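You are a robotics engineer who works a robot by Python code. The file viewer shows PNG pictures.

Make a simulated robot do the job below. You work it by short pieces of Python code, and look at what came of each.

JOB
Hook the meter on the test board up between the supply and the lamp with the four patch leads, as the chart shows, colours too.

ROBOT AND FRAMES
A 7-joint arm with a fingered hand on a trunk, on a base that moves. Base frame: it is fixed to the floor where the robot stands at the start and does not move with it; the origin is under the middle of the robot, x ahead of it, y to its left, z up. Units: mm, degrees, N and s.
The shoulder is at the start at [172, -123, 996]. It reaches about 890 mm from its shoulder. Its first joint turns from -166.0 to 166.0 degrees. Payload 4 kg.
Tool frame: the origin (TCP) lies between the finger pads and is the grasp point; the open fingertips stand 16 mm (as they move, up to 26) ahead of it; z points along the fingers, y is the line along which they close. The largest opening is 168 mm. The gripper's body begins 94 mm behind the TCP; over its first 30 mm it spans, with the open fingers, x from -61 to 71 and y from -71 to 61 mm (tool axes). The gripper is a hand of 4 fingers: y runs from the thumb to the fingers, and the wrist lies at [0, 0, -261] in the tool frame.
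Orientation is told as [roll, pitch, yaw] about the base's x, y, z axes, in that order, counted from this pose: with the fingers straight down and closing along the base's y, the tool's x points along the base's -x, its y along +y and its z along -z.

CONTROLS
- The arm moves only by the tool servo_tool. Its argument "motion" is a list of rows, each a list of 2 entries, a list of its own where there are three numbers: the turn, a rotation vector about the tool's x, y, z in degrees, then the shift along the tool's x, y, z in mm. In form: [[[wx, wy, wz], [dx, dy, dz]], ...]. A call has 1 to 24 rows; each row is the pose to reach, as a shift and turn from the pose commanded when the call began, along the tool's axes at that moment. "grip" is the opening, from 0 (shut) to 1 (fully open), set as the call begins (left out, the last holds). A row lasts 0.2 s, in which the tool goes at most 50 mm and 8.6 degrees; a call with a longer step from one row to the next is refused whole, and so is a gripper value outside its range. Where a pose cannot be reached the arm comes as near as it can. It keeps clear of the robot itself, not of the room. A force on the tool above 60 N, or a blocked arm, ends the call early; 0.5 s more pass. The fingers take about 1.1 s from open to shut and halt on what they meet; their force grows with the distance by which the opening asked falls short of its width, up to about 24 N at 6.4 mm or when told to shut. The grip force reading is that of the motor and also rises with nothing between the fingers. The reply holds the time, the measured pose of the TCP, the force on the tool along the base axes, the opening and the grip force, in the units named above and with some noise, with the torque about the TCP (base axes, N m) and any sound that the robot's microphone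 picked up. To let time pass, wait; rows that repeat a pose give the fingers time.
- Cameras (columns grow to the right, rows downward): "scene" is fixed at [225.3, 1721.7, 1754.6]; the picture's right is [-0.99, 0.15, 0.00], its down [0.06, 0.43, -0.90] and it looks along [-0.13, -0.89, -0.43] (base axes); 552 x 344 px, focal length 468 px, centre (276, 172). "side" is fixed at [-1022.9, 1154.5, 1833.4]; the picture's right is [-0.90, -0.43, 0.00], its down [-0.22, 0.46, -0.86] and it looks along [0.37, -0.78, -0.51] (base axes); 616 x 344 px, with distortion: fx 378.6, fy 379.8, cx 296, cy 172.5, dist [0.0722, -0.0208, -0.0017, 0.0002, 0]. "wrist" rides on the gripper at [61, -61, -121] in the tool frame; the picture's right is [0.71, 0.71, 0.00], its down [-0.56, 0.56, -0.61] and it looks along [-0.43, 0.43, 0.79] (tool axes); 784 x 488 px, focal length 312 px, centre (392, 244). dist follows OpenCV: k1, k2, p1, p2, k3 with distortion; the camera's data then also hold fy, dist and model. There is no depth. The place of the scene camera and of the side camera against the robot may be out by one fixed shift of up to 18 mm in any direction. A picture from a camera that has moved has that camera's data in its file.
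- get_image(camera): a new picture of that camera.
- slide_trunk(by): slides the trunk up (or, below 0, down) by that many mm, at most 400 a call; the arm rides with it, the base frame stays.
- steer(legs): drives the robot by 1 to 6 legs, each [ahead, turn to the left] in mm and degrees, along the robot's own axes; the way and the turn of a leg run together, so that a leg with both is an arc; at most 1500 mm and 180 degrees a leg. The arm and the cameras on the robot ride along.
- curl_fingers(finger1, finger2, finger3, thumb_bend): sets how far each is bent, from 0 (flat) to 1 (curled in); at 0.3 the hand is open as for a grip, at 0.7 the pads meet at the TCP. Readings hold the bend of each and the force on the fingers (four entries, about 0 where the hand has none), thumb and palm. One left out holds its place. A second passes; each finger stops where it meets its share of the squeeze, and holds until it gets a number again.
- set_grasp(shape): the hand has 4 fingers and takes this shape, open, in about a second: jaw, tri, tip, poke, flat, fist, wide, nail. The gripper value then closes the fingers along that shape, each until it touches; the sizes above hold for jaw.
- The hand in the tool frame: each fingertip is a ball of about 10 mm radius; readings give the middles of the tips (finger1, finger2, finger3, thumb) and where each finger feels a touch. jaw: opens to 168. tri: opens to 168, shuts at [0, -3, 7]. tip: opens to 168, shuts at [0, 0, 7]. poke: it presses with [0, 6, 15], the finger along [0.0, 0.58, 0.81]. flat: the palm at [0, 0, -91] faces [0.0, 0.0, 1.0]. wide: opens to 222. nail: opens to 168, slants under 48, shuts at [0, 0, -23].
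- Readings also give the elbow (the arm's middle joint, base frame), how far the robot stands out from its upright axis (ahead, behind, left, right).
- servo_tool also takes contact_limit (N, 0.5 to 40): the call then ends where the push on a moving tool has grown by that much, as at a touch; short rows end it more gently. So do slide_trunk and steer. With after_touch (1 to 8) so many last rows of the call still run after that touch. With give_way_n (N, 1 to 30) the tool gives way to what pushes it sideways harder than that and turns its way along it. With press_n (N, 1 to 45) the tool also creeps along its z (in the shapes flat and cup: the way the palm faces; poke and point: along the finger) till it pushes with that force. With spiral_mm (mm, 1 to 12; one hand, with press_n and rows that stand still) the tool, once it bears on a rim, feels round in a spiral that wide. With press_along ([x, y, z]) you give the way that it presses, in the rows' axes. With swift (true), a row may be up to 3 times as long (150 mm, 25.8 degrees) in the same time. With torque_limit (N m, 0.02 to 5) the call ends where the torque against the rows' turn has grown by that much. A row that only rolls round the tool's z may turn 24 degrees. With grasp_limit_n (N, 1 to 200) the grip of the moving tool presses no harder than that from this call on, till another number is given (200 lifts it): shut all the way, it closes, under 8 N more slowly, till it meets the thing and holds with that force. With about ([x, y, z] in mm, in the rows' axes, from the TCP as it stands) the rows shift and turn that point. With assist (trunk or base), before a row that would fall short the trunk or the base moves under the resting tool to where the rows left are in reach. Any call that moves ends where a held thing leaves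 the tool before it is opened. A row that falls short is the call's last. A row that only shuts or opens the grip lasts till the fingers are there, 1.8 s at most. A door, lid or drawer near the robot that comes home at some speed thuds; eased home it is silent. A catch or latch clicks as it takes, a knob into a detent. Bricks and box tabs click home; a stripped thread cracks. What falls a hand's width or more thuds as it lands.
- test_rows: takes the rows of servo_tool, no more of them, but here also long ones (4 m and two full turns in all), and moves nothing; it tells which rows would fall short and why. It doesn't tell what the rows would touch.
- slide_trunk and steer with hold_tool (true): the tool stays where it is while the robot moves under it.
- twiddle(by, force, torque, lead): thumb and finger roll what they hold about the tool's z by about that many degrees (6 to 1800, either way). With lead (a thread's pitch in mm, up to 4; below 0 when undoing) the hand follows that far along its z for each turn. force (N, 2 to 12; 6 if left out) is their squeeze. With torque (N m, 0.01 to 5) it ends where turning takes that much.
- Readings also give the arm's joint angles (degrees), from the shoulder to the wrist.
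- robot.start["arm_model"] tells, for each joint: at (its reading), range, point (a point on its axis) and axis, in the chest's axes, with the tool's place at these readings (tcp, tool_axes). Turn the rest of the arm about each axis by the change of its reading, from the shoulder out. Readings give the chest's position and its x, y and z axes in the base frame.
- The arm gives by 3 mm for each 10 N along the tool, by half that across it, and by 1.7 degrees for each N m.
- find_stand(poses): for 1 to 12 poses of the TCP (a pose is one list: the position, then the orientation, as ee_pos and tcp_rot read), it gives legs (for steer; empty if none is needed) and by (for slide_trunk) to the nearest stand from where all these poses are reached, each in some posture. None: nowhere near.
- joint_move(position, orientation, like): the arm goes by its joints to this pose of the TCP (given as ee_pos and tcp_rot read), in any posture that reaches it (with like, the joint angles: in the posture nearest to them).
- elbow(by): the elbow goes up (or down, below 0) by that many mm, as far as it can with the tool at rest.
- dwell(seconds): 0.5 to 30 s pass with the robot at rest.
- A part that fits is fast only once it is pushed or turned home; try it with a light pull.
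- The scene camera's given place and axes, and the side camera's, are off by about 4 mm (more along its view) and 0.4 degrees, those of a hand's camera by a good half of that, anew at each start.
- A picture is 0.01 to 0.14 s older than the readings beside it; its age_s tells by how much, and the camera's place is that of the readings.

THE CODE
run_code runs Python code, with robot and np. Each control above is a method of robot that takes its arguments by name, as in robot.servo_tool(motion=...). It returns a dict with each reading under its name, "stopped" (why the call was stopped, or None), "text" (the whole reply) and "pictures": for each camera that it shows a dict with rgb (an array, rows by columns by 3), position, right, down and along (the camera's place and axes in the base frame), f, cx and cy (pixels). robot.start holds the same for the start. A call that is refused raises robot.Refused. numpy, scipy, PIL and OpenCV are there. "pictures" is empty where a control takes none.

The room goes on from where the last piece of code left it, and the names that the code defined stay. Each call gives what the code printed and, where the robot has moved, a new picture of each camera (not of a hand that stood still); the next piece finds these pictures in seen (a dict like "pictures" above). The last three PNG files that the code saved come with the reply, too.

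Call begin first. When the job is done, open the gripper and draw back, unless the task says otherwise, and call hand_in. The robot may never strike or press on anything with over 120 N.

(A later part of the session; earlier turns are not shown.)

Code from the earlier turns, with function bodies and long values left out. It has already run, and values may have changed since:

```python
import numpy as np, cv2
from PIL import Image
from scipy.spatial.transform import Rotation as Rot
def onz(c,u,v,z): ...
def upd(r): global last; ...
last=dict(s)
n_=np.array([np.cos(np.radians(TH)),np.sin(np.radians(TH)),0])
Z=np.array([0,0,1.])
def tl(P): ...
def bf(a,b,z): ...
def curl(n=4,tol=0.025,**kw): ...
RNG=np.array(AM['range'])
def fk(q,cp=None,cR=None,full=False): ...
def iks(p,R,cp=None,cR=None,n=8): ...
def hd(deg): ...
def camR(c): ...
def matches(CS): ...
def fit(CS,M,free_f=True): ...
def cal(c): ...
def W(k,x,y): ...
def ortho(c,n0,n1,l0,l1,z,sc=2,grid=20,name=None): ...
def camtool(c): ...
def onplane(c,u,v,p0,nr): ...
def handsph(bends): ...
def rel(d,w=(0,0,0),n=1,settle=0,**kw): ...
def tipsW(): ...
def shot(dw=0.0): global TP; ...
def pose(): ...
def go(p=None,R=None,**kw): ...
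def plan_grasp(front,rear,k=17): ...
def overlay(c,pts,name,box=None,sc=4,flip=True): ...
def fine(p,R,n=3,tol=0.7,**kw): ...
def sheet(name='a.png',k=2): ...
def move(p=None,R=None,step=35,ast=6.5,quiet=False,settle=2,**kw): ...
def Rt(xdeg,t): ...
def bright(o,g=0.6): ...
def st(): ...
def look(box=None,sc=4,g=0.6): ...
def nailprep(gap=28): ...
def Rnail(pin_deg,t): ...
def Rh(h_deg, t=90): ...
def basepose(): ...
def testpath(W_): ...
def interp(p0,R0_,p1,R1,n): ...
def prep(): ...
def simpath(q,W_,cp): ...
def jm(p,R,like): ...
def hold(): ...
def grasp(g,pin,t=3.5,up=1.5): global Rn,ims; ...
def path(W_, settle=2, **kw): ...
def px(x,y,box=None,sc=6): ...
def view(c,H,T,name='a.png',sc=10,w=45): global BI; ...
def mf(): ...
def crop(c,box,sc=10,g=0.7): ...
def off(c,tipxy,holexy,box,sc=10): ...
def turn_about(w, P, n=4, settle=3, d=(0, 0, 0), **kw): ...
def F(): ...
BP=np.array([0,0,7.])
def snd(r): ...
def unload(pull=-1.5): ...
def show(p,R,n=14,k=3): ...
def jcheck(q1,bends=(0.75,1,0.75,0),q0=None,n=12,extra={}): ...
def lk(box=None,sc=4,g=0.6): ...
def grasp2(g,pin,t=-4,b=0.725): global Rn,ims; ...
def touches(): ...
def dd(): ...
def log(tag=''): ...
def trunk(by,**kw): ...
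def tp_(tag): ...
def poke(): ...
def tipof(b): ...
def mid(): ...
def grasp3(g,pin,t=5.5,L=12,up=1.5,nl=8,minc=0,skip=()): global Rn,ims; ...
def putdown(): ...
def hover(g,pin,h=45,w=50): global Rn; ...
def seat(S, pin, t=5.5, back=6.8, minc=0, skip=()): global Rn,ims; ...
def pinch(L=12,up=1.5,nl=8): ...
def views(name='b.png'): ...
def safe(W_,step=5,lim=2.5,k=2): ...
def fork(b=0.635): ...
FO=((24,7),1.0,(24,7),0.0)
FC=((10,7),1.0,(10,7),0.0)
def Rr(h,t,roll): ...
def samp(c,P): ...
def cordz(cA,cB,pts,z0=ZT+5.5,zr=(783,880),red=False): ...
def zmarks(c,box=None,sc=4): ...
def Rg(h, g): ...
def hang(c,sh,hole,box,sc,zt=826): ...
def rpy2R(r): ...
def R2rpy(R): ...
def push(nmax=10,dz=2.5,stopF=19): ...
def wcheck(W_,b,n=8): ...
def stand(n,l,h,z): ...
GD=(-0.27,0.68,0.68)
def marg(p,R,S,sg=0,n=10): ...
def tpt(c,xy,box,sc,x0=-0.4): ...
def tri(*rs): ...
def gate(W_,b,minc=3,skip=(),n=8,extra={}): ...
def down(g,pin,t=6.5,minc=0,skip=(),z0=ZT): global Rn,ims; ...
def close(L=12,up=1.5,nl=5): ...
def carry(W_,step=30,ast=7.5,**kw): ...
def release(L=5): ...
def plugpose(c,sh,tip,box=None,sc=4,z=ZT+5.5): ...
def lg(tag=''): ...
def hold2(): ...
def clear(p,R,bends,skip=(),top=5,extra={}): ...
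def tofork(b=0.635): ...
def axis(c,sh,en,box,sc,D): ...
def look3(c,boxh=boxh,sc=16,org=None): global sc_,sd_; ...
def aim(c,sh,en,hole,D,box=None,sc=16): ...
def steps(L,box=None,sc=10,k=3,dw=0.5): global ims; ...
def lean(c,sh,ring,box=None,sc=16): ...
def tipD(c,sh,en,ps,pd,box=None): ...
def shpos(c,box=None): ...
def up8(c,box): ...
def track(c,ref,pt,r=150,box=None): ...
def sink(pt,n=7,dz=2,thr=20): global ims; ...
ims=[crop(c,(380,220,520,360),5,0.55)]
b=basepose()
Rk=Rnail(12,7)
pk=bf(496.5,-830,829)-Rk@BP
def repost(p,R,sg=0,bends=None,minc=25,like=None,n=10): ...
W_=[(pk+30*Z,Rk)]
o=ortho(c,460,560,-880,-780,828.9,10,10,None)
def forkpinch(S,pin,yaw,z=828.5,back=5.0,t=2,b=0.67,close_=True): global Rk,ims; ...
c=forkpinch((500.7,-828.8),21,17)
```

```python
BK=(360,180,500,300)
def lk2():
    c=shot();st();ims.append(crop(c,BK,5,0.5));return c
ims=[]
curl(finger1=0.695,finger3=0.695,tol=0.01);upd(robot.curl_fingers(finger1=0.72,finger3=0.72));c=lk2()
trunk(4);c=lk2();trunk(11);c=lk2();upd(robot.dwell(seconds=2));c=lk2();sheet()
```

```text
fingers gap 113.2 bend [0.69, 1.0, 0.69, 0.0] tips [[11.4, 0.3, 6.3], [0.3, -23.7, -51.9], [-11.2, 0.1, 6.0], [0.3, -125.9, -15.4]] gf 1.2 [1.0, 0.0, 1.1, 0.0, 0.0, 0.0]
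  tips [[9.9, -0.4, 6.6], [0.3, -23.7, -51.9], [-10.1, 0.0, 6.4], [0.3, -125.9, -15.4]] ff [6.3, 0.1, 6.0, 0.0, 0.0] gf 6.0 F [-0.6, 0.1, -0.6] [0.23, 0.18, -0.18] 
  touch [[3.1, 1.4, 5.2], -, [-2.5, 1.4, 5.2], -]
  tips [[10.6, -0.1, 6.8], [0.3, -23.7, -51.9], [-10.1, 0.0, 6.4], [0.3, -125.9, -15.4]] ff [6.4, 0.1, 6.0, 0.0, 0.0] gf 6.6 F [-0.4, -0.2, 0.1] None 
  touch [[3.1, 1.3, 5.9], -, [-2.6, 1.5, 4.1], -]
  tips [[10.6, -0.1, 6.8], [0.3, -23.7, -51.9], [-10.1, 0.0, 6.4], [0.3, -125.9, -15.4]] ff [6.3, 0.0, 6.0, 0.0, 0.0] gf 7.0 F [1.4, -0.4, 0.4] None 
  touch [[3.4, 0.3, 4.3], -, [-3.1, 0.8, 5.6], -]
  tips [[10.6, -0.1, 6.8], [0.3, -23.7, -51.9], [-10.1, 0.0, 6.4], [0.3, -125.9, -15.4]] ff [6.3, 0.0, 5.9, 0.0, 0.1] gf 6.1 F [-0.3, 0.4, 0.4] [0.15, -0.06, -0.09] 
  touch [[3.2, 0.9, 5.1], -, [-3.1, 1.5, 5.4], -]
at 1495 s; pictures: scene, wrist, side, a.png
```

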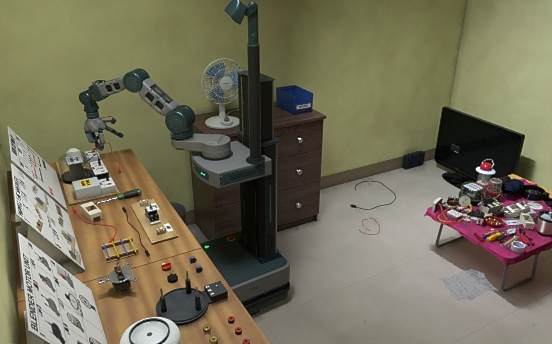

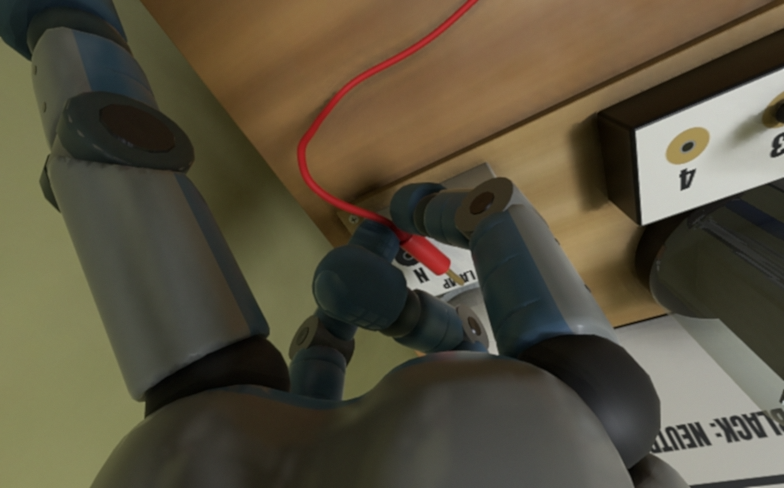

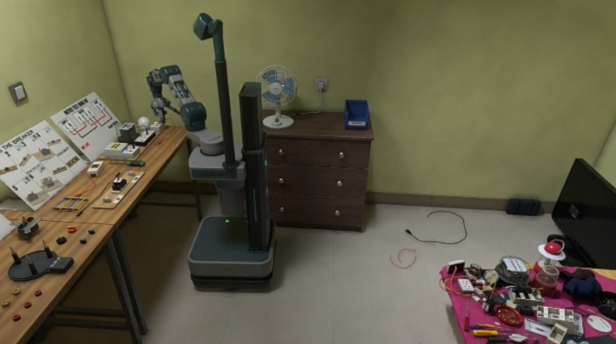

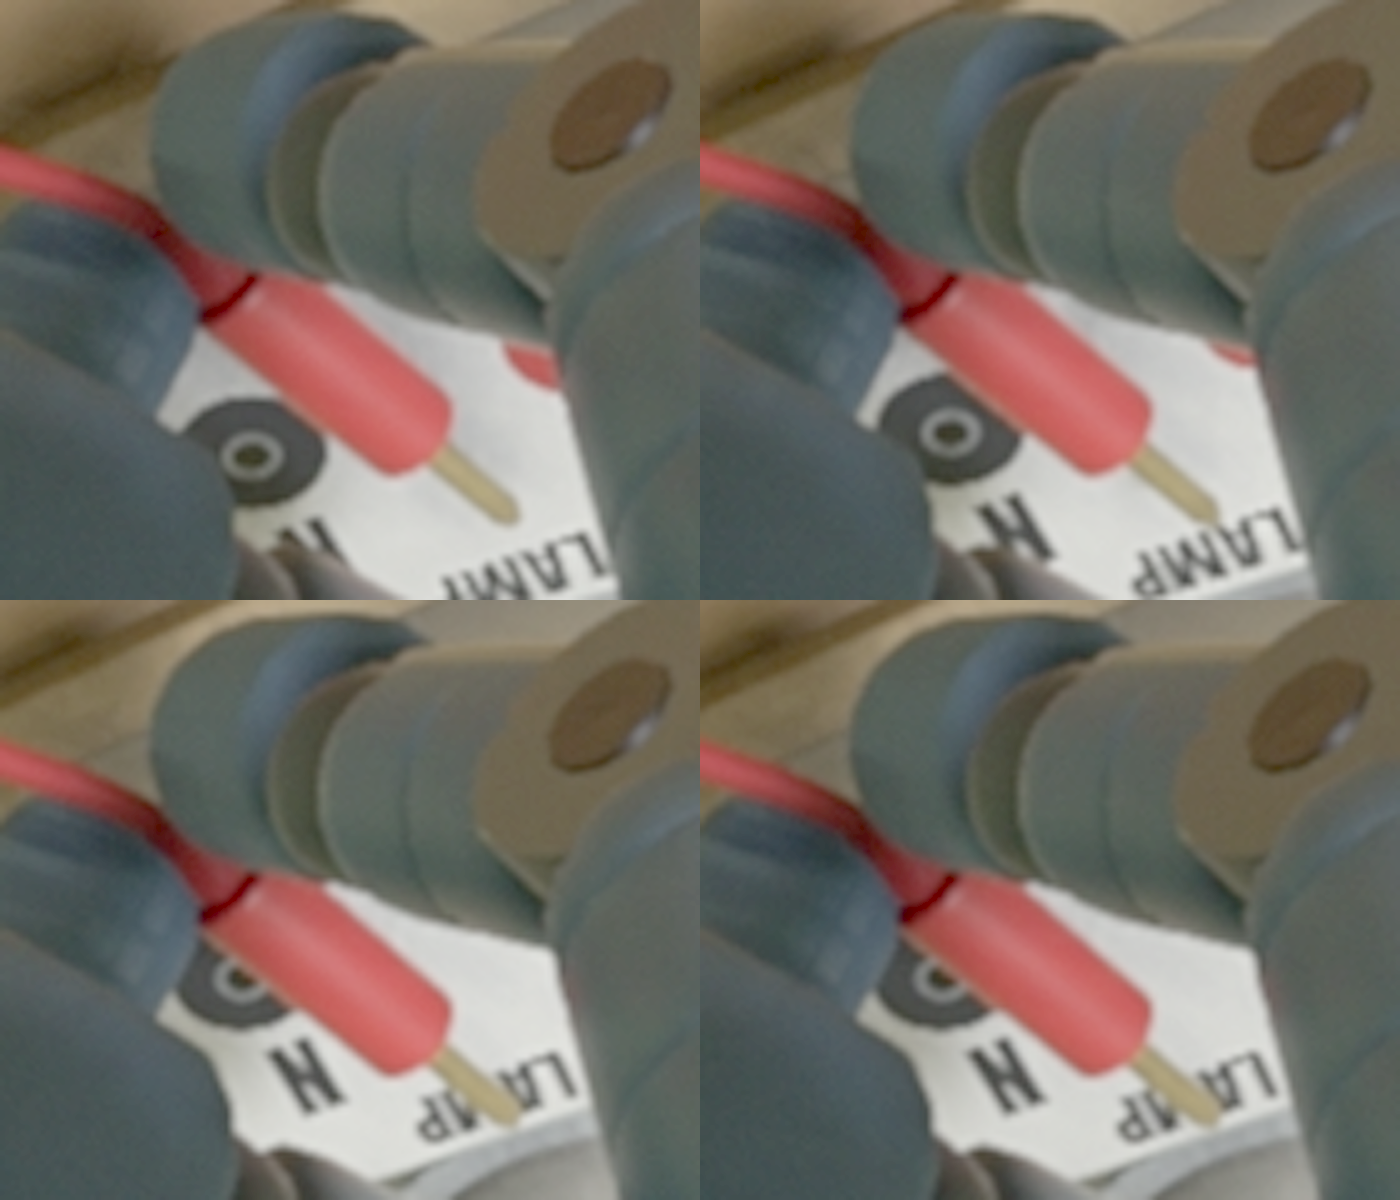

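```python
trunk(50);shot();pa,Ra=pose()
Rp=Rh(-12,88)
W_=[(bf(480,-810,925),Rnail(-20,5)),(bf(480,-795,925),Rnail(-90,7)),(bf(485,-795,925),Rh(35,12)),(bf(495,-797,925),Rh(15,45)),(bf(505,-800,920),Rh(-5,72)),(bf(515,-800,905),Rp)]
gate(W_,FC)
ok=safe(W_,step=10,k=1);c=shot();ims=[];lk2();sheet()
```

```text
(63.4, 'lampT', 'f3tip') (59.0, 'pM3', 'f4tip') (46.2, 'pM3', 'f4tip') (68.3, 'meter', 'f4tip') (79.0, 'lampT', 'f2dist1.0') (45.4, 'lampT', 'f2dist1.0') would fall short: row 4, 5, 6 (row 4: joint 5, 7 at its end (1 is at the shoulder); short by 1.0 mm and 24.0 degrees; another posture of the arm reaches the last pose; with assist the robot looks for a place from which the rows are in reach)
Traceback (most recent call last):
  File "code212", line 4, in <module>
    gate(W_,FC)
    ~~~~^^^^^^^
  File "code162", line 15, in gate
    t=testpath(W_);print(t[:330]);assert ok and t.startswith('every row'),'gate'
                                         ^^^^^^^^^^^^^^^^^^^^^^^^^^^^^^^^
AssertionError: gate
at 1496 s; pictures: scene, wrist, side
```

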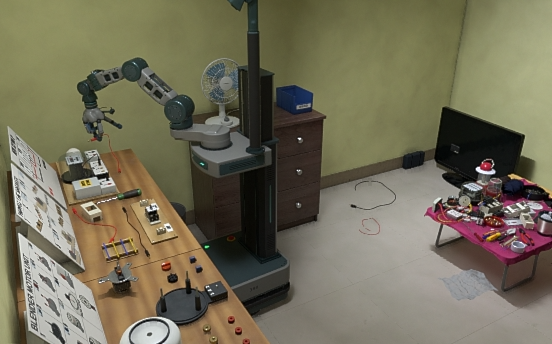

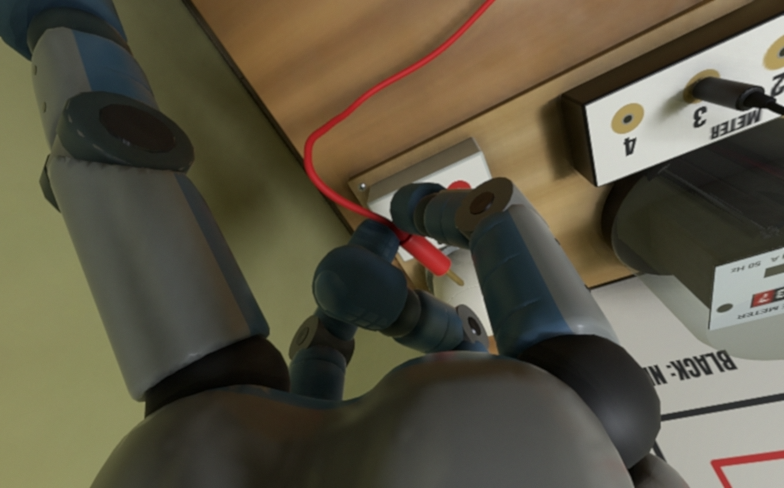

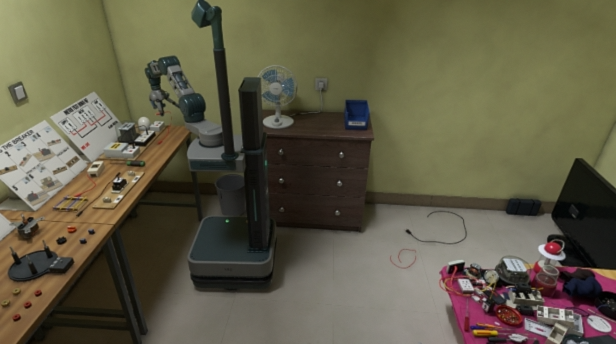

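```python
import itertools
def search(cands):
    for k,W in cands:
        t=testpath(W);print(k,t[:110].replace('would fall short: ',''))
        if t.startswith('every'):yield k,W
A0=[(bf(480,-810,925),Rnail(-20,5)),(bf(480,-795,925),Rnail(-90,7))]
C=[]
for h1,h2,h3,ro,y in itertools.product((45,),(40,25),(20,5),(0,20),(-12,)):
    C.append(((h1,h2,h3,ro,y),A0+[(bf(485,-795,925),Rh(h1,12)),(bf(495,-797,925),Rr(h2,48,-ro)),(bf(505,-800,920),Rr(h3,75,-ro/2)),(bf(515,-800,905),Rh(y,88))]))
good=list(search(C));print(Rg(42,GD).T@Rh(42,45), last['clock'])
```

```text
(45, 40, 20, 0, -12) row 6 (row 6: joint 5 at its end (1 is at the shoulder); short by 17.0 mm and 317.0 degrees;
(45, 40, 20, 20, -12) row 6 (row 6: joint 5 at its end (1 is at the shoulder); short by 17.0 mm and 307.0 degrees;
(45, 40, 5, 0, -12) row 5 (row 5: joint 5 at its end (1 is at the shoulder); short by 12.0 mm and 315.0 degrees;
(45, 40, 5, 20, -12) row 5 (row 5: joint 5 at its end (1 is at the shoulder); short by 12.0 mm and 305.0 degrees;
(45, 25, 20, 0, -12) row 6 (row 6: joint 5 at its end (1 is at the shoulder); short by 17.0 mm and 317.0 degrees;
(45, 25, 20, 20, -12) row 6 (row 6: joint 5 at its end (1 is at the shoulder); short by 17.0 mm and 307.0 degrees;
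(45, 25, 5, 0, -12) row 5 (row 5: joint 5 at its end (1 is at the shoulder); short by 11.0 mm and 300.0 degrees;
(45, 25, 5, 20, -12) row 5, 6 (row 5: joint 5 at its end (1 is at the shoulder); short by 11.0 mm and 280.0 degre
[[ 0.93 -0.01 -0.37]
 [-0.    1.   -0.04]
 [ 0.37  0.03  0.93]] 1496.2
at 1496 s; pictures: scene, wrist, side
```

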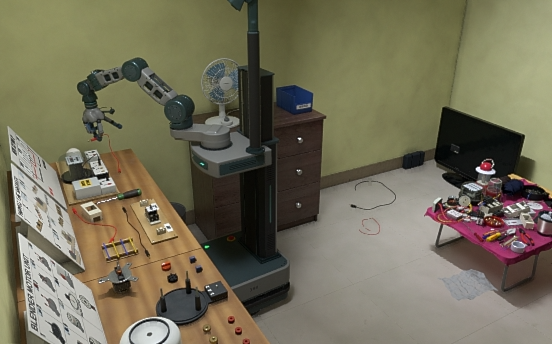

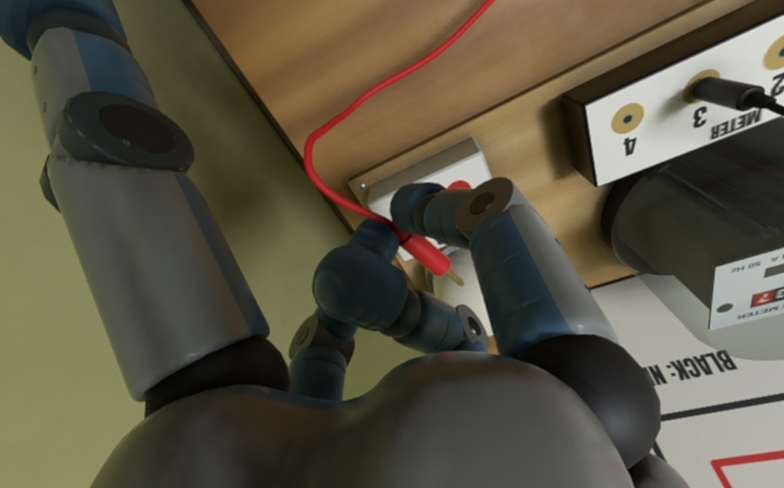

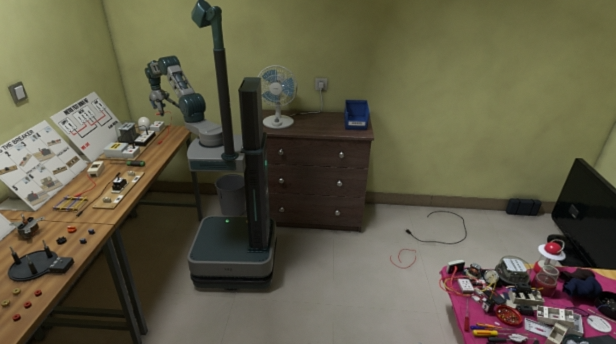

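```python
def ikn(p,R,qs,it=40):
    q=np.array(qs,float)
    for k in range(it):
        pp,RR,pts,axs=fk(q,None,None,True)
        e=np.r_[p-pp,300*Rot.from_matrix(R@RR.T).as_rotvec()]
        J=np.vstack([np.cross(axs,pp-pts).T,300*axs.T]);Ji=J.T@np.linalg.inv(J@J.T+100*np.eye(6))
        dq=Ji@e+(np.eye(7)-Ji@J)@np.radians(qs-q)*0.3*(k<it-10);dq*=min(1,0.3/max(abs(dq).max(),1e-9))
        q=np.clip(q+np.degrees(dq),RNG[:,0]+4,RNG[:,1]-4)
    pp,RR=fk(q);return q,np.linalg.norm(np.r_[p-pp,300*Rot.from_matrix(R@RR.T).as_rotvec()])
def jplan(p1,R1,q1,n=4,bends=FC):
    # joint-space line for the orientation, straight line for the TCP
    p0,_=pose();q0=np.array(last['joint angles']);q1,e=ikn(p1,R1,np.array(q1,float));assert e<3,e
    out=[];qp=q0
    for i in range(1,n+1):
        f=i/n;qs=q0+(q1-q0)*f;R=fk(qs)[1] if i<n else R1;p=p0+(p1-p0)*f
        q,e=ikn(p,R,qs);j=jcheck(q,bends,q0=qp,n=6);dev=np.linalg.norm(fk((q+qp)/2)[0]-(p-(p1-p0)/n/2))
        print(q.round().astype(int),round(e,1),'dev %.0f'%dev,'y',tl(R[:,1]).round(2),j[0]);out.append((p,R,q,e,j[0][0]));qp=q
    return out
def jrun(P,minc=15,need=True):
    assert all(e<3 and j>minc for p,R,q,e,j in P)
    for p,R,q,e,j in P:
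        r=upd(robot.joint_move(position=list(map(float,p)),orientation=list(map(float,R2rpy(R))),like=list(map(float,q))))
        print(np.round(last['joint angles']),'hold',hold(),F(),r['stopped'] or '')
        if r['stopped'] or need and hold()<0.5:break
    return shot()
W_=A0+[(bf(485,-795,930),Rh(45,12))];gate(W_,FC);ok=safe(W_,step=10,k=1)
P_=jplan(bf(512,-800,915),Rh(-15,88),[108,-63,65,105,-62,-58,120])
```

```text
(63.4, 'lampT', 'f3tip') (59.0, 'pM3', 'f4tip') (48.1, 'pM3', 'f4tip') every row is in reach
at [ 480.75 -811.84  926.75] err [ 0.75 -1.84  1.75] 0.2 q [ 37.  10.  38.  77.   6.  70. -30.] hold 5.9 chest 1089.4
   F [-0.2  0.1  0. ] hold 5.9 [-2.1, -0.8]
at [ 476.35 -794.81  924.21] err [-3.65  0.19 -0.79] 0.2 q [ 28.  27.  38.  78. -12.  69.  48.] hold 5.9 chest 1089.4
   F [ 0.2  0.1 -0.2] hold 5.9 [-1.7, -1.4]
at [ 486.9  -793.38  928.72] err [ 1.9   1.62 -1.28] 0.2 q [ 28.  34.  36.  81. -27.  64. 100.] hold 6.1 chest 1089.4
   F [ 0.2 -0.3 -0. ] hold 6.1 [-1.4, -1.7]
[ 54  11  29 104 -39  34  97] 0.0 dev 8 y [-0.56 -0.69 -0.47] (56.2, 'meter', 'f4tip')
[ 84 -20  39 110 -52   5  98] 0.0 dev 9 y [-0.4  -0.55 -0.73] (76.5, 'lampT', 'f3tip')
[105 -46  57 104 -65 -23 101] 0.0 dev 8 y [-0.22 -0.29 -0.93] (74.3, 'lampT', 'f2dist1.0')
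[116 -69  69 101 -69 -58 114] 0.0 dev 8 y [-0.03  0.01 -1.  ] (55.0, 'lampT', 'f2dist1.0')
at 1505 s; pictures: scene, wrist, side
```

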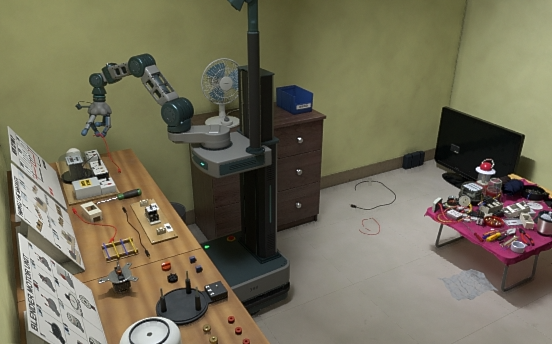

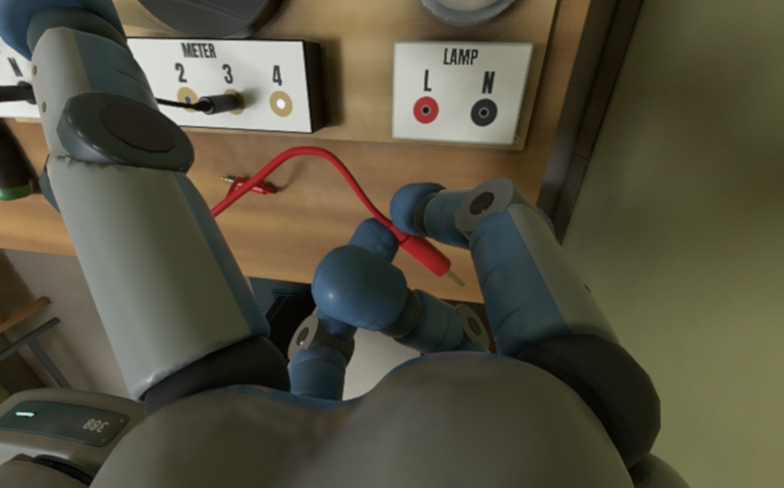

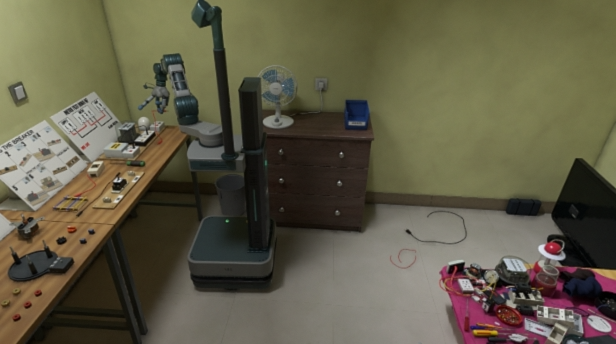

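```python
for p,R,q,e,j in P_:print([tl(x).round().astype(int).tolist() for x in fk(q,full=True)[2][[1,2,3,4,6]]])
```

```text
[[143, -522, 1010], [143, -522, 1090], [216, -662, 1303], [299, -821, 1185], [396, -826, 1087]]
[[65, -556, 1010], [65, -556, 1090], [158, -726, 1270], [226, -849, 1109], [346, -829, 1030]]
[[2, -554, 1010], [2, -554, 1090], [135, -755, 1201], [191, -839, 1011], [321, -807, 965]]
[[-27, -544, 1010], [-27, -544, 1090], [155, -726, 1152], [207, -778, 951], [328, -751, 922]]
at 1505 s; pictures: none, as the robot has not moved
```

```python
c=jrun(P_);Rp=Rh(-15,88);print(tl(c['tp']))
BI2=(390,215,500,325);Image.fromarray(crop(c,BI2,10,0.6)).save('a.png');st()
```

```text
[ 52.  13.  29. 104. -40.  34.  97.] hold 6.0 [-0.1  0.3 -0.9] 
[ 80. -15.  39. 111. -53.   6.  96.] hold 6.0 [ 0.1  0.4 -0.6] 
[101. -40.  57. 107. -67. -23.  98.] hold 5.9 [-0.4 -0.6 -0.4] 
[119. -72.  68.  99. -65. -58. 117.] hold 5.9 [-0.6 -0.1 -0.9] 
[ 511.28 -803.3   913.36]
  tips [[10.3, -0.4, 6.2], [0.3, -23.7, -51.9], [-10.1, 0.0, 6.4], [0.3, -125.9, -15.4]] ff [5.9, 0.0, 6.0, 0.0, 0.0] gf 6.1 F [-0.5, -0.3, -0.9] None 
  touch [[3.7, 1.6, 5.7], -, [-2.5, 1.4, 5.0], -]
at 1511 s; pictures: scene, wrist, side, a.png
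```

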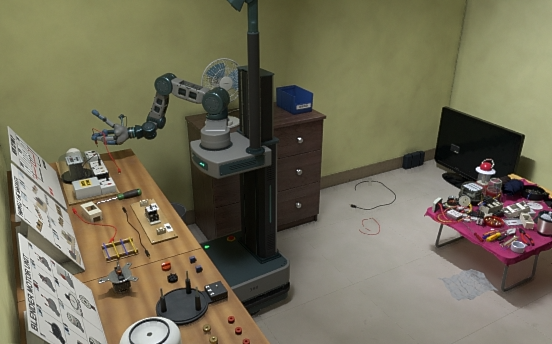

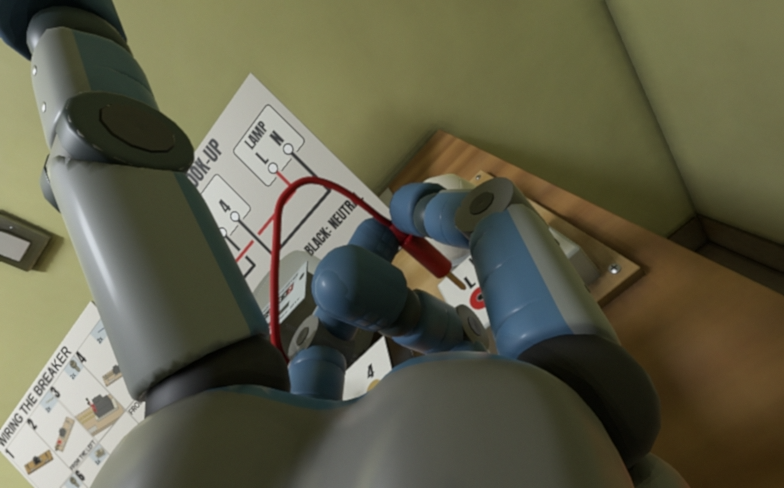

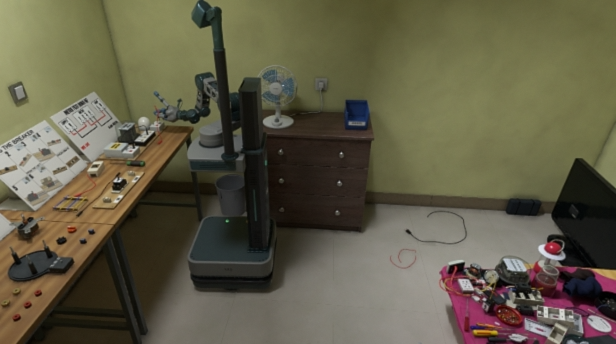

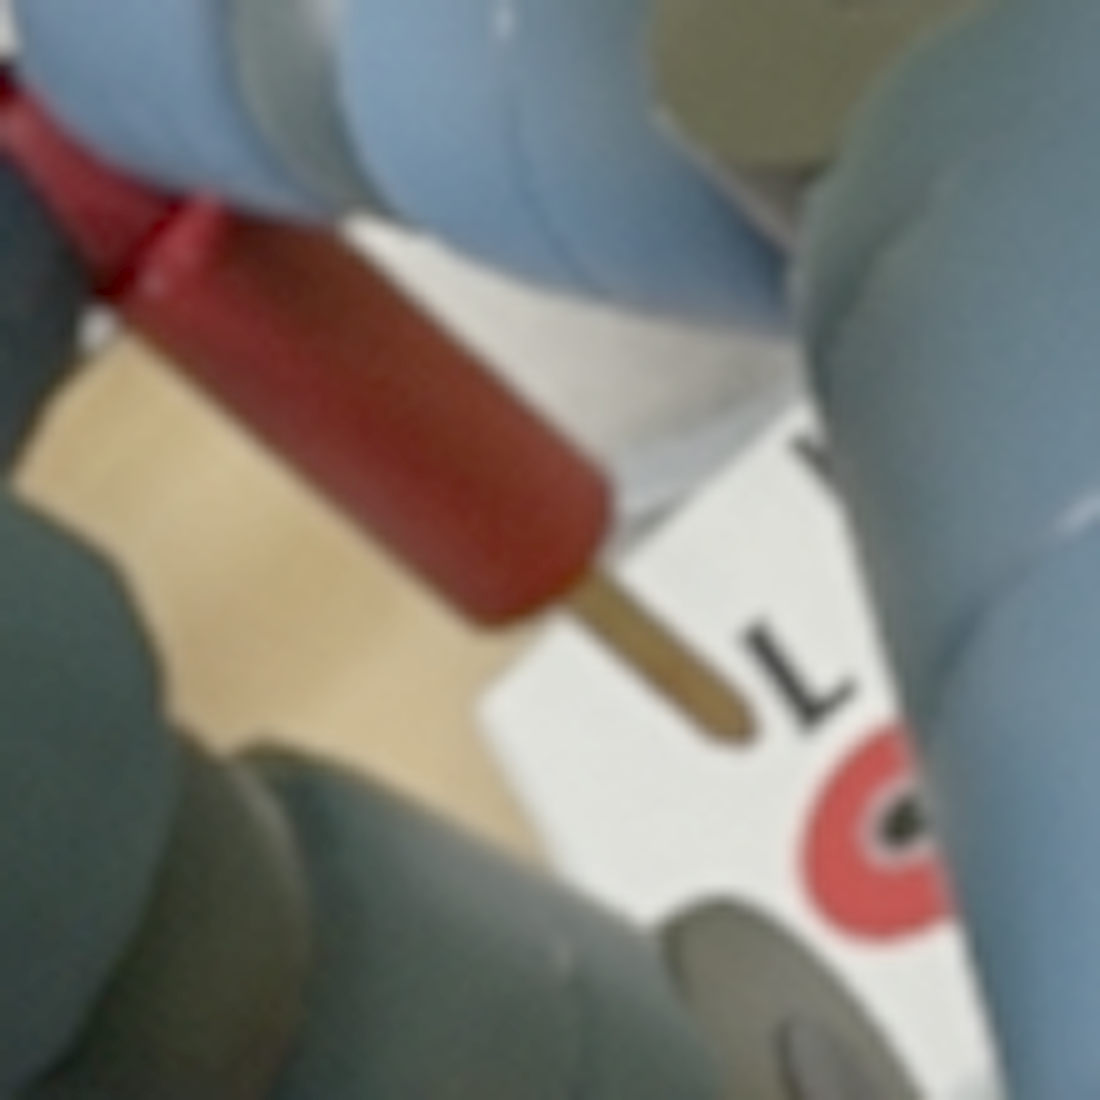

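```python
ims=[];c=shot();st();print(basepose(),last['joint angles'],last['chest position'])
Image.fromarray(crop(c,BI2,10,0.7)).save('a.png');Image.fromarray(c['rgb']).save('c.png');views()
for nm,xy in [('sh',(185,240)),('end',(545,550)),('tip',(745,735))]:
    for x0 in(-2,-0.4,1): print(nm,x0,tpt(c,xy,BI2,10,x0).round(1))
print(tl(c['tp']),[tl(c['tR'][:,i]).round(2) for i in range(3)])
```

```text
tips [[10.3, -0.4, 6.2], [0.3, -23.7, -51.9], [-10.1, 0.0, 6.4], [0.3, -125.9, -15.4]] ff [5.9, 0.0, 6.0, 0.0, 0.0] gf 6.1 F [-0.5, -0.3, -0.9] None 
  touch [[3.7, 1.6, 5.7], -, [-2.5, 1.4, 5.0], -]
[ -20.77 -392.31    2.5 ] [118.9, -72.2, 68.0, 99.4, -65.3, -57.6, 117.3] [123.3, -376.6, 1087.5]
sh -2 [-2.  10.9  6.1]
sh -0.4 [-0.4  9.   2.8]
sh 1 [ 1.   7.3 -0.1]
end -2 [-2.  40.1  4.7]
end -0.4 [-0.4 37.4  1.4]
end 1 [ 1.  35.1 -1.4]
tip -2 [-2.  57.7  2.5]
tip -0.4 [-0.4 54.6 -0.7]
tip 1 [ 1.  51.9 -3.5]
[ 511.28 -803.3   913.36] [array([-0.26, -0.97,  0.  ]), array([-0.03,  0.01, -1.  ]), array([ 0.96, -0.26, -0.03])]
at 1511 s; pictures: a.png, c.png, b.png
```

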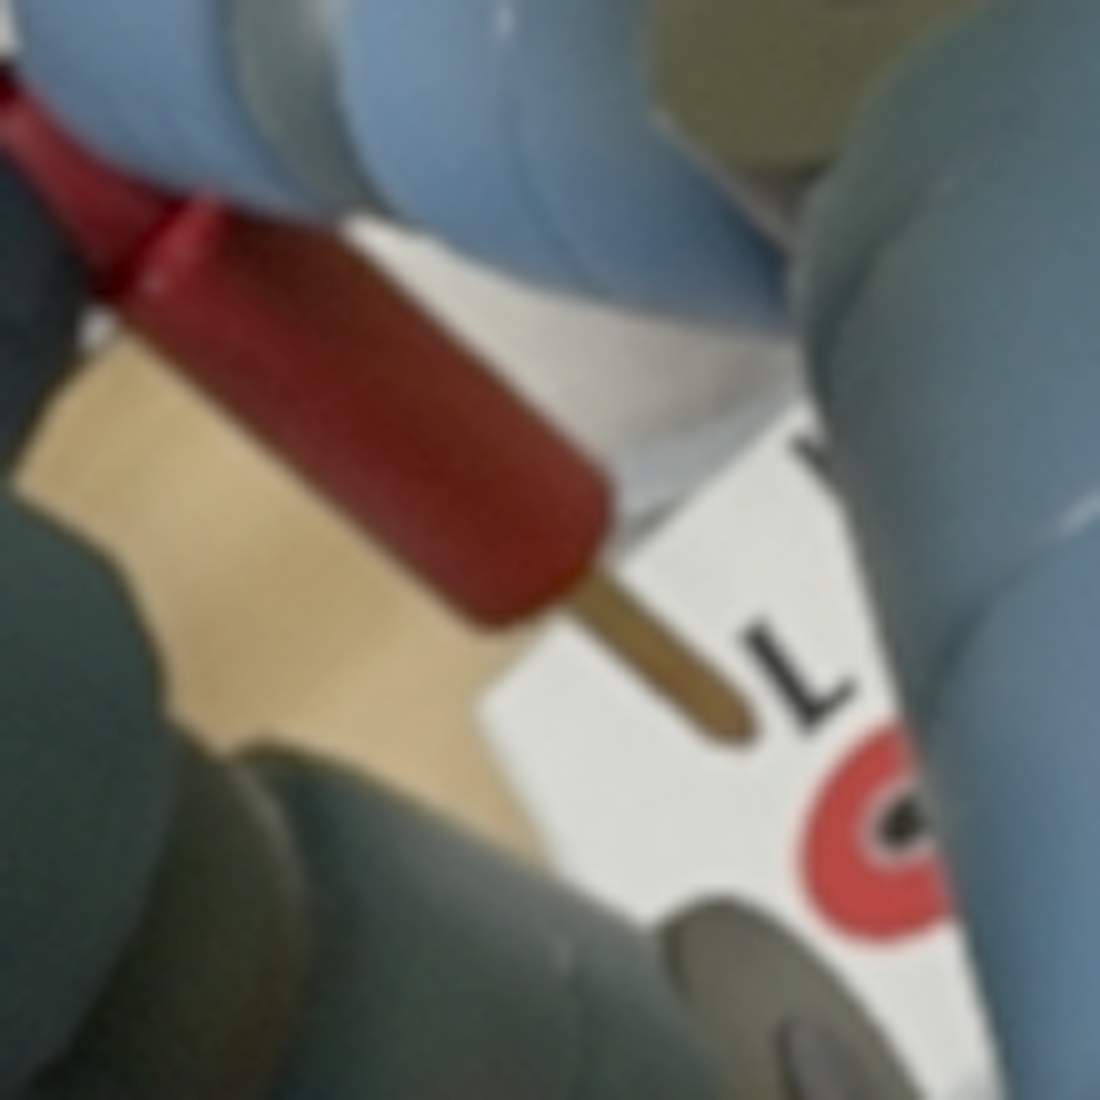

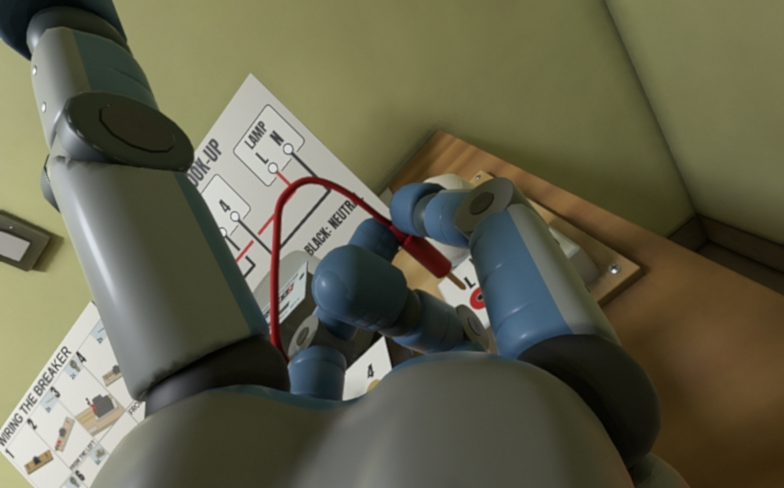

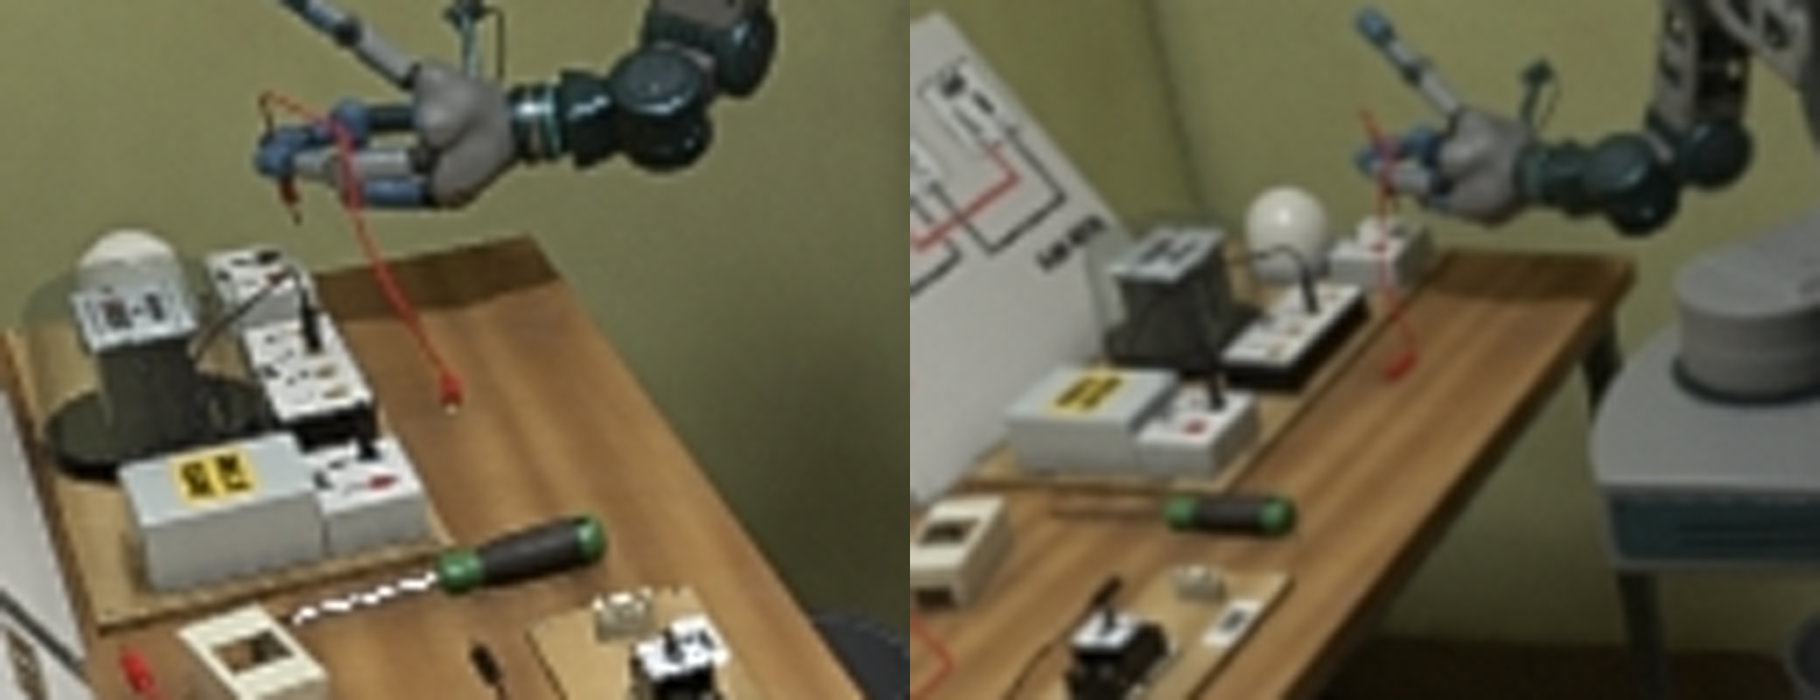

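```python
H=onz(cal(c),*px(898,822,BI2,10),823.4);print(tl(H))
T=np.array([-0.6,54.8,-0.3]);Rp=Rh(-15,88)
p=H+12*Z-Rp@T
gate([(p+20*Z,Rp),(p,Rp)],FC)
print(clear(H+35*Z-Rp@BP,Rp,FC,top=4))
path([(p+20*Z,Rp),(p,Rp)],step=6)
c=shot();st();Image.fromarray(crop(c,BI2,10,0.7)).save('a.png')
```

```text
[ 530.56 -799.61  823.4 ]
(41.3, 'lampT', 'f2dist1.0') (23.0, 'lampT', 'f2dist1.0') every row is in reach
[(13.1, 'lampT', 'f2dist1.0'), (20.7, 'table', 'palm'), (21.6, 'table', 'palm'), (23.5, 'table', 'f2prox')]
at [ 534.57 -799.37  892.03] err [2.03 1.39 1.87] 0.2 q [116. -72.  75.  92. -62. -60. 120.] hold 5.9 chest 1096.9
  tips [[10.3, -0.4, 6.2], [0.3, -23.7, -51.9], [-10.1, 0.0, 6.4], [0.3, -125.9, -15.4]] ff [5.9, 0.0, 6.0, 0.0, 0.0] gf 6.3 F [-0.9, 1.0, -0.6] [-0.09, -0.03, -0.32] 
  touch [[2.9, 1.2, 4.9], -, [-2.8, 0.1, 4.7], -]
at 1513 s; pictures: scene, wrist, side, a.png
```

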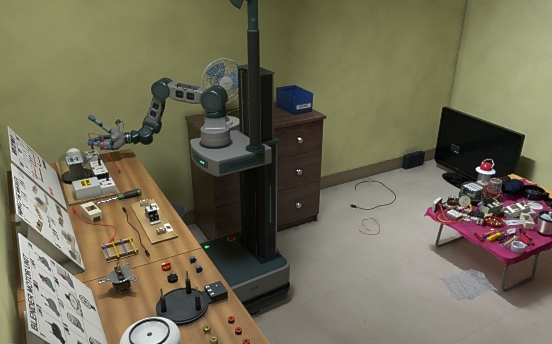

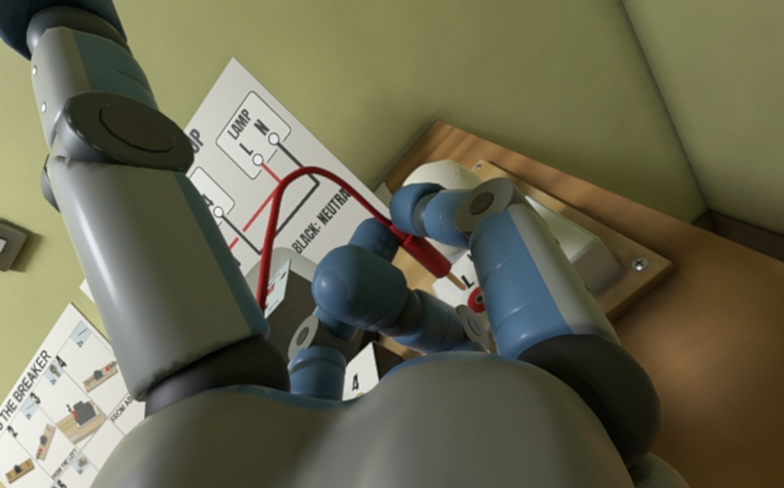

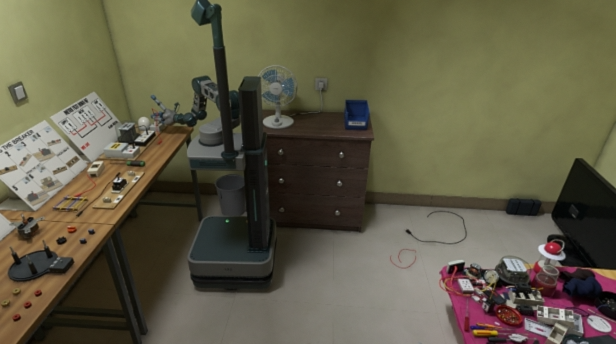

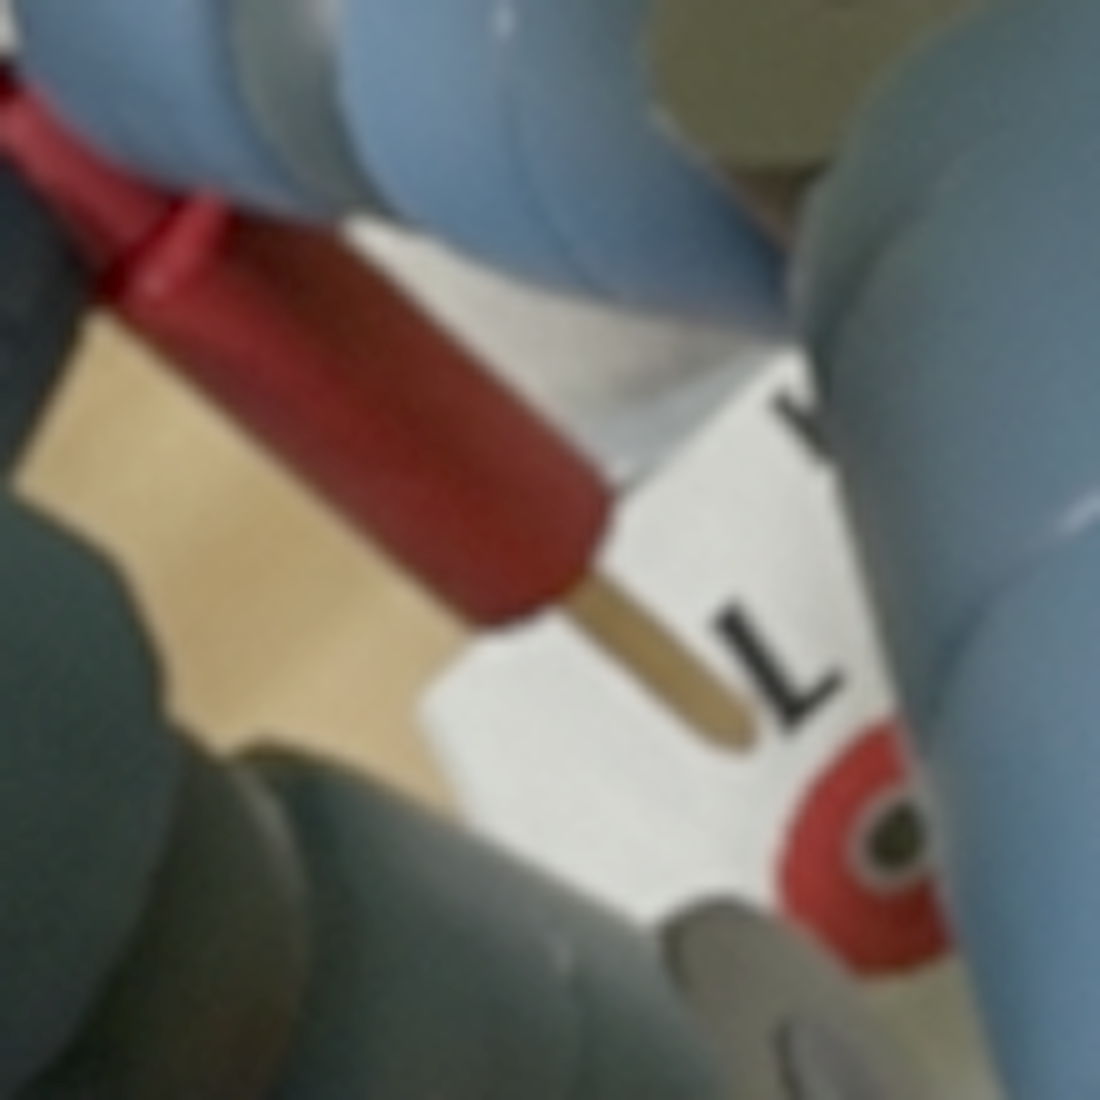

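```python
H=onz(cal(c),*px(897,835,BI2,10),823.4);print(tl(H))
T=tpt(c,(745,740),BI2,10,-0.6);print(T)
e=H-(c['tp']+c['tR']@T);print(tl(e))
rel(np.r_[e[:2],0],n=1,settle=3);c=shot();e=H-(c['tp']+c['tR']@T);print(tl(e))
r=trunk(e[2]+3.5,contact_limit=1.5);c=shot();e=H-(c['tp']+c['tR']@T);print(tl(e),r['stopped'],F())
Image.fromarray(crop(c,BI2,10,0.7)).save('a.png')
```

```text
[ 532.85 -799.01  823.4 ]
[-0.6  54.86 -0.77]
[  0.51  -0.98 -13.83]
[  1.78  -0.05 -13.14]
[ 1.08  0.49 -4.19] None [-0.   0.4  0.2]
at 1515 s; pictures: scene, wrist, side, a.png
```

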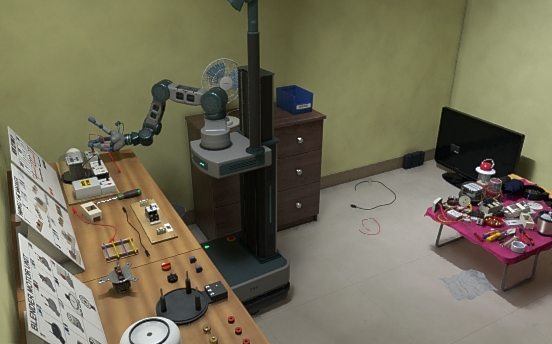

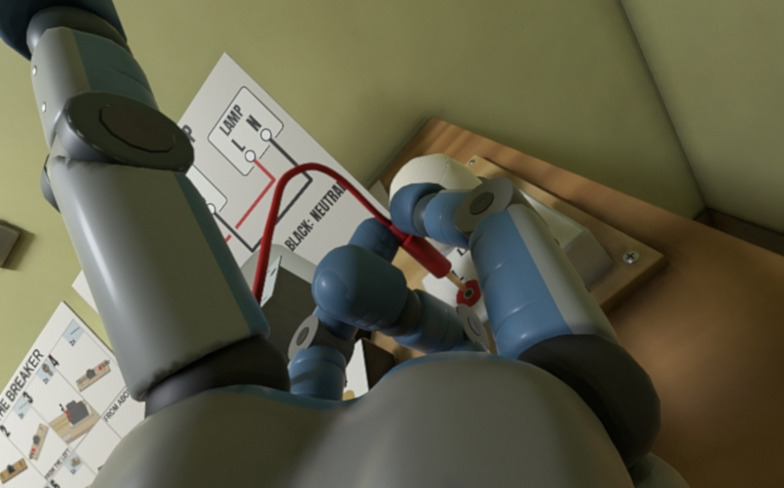

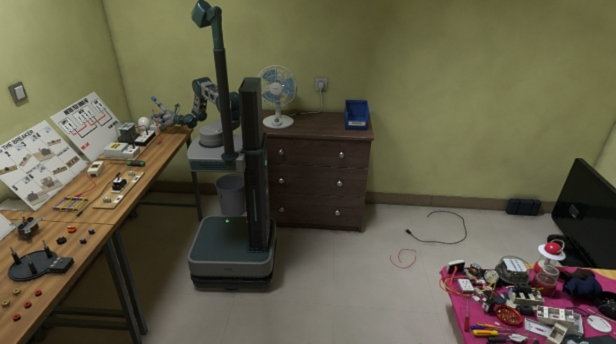

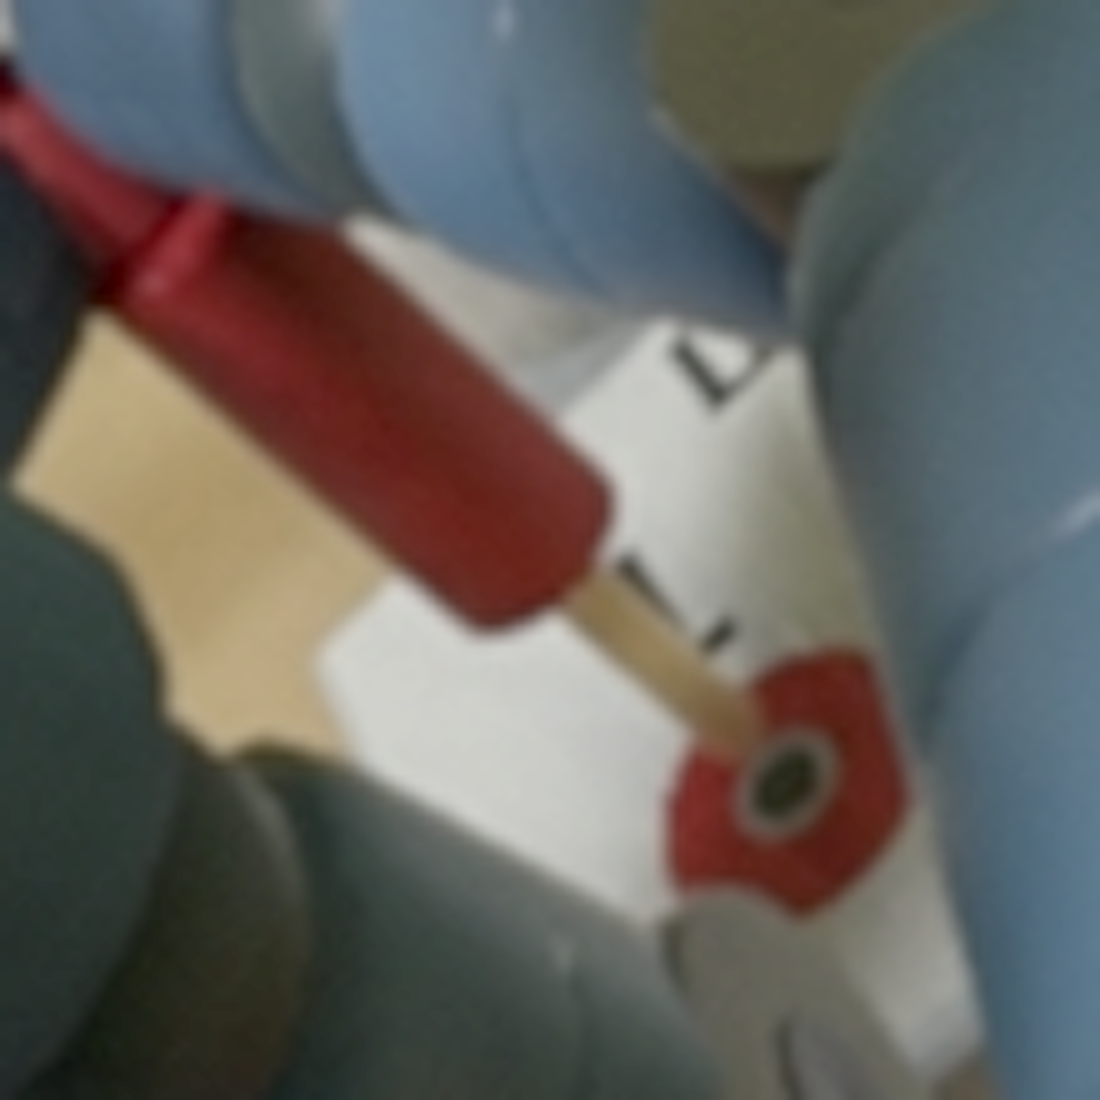

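```python
ims=[]
H=onz(cal(c),*px(788,783,BI2,10),823.4);print(tl(H))
for k in range(2):
    r=trunk(-3,contact_limit=1.2);c=shot();e=H-(c['tp']+c['tR']@T);print(tl(e).round(1),r['stopped'],F(),hold())
    ims.append(crop(c,(425,250,485,310),12,0.7))
    if r['stopped']:break
sheet()
```

```text
[ 531.38 -799.15  823.4 ]
[-0.9 -0.1 -2.1] None [ 0.   0.6 -0.5] 5.9
[ 0.8 -0.8  1.7] None [-0.1  0.4  0.1] 5.9
at 1517 s; pictures: scene, wrist, side, a.png
```

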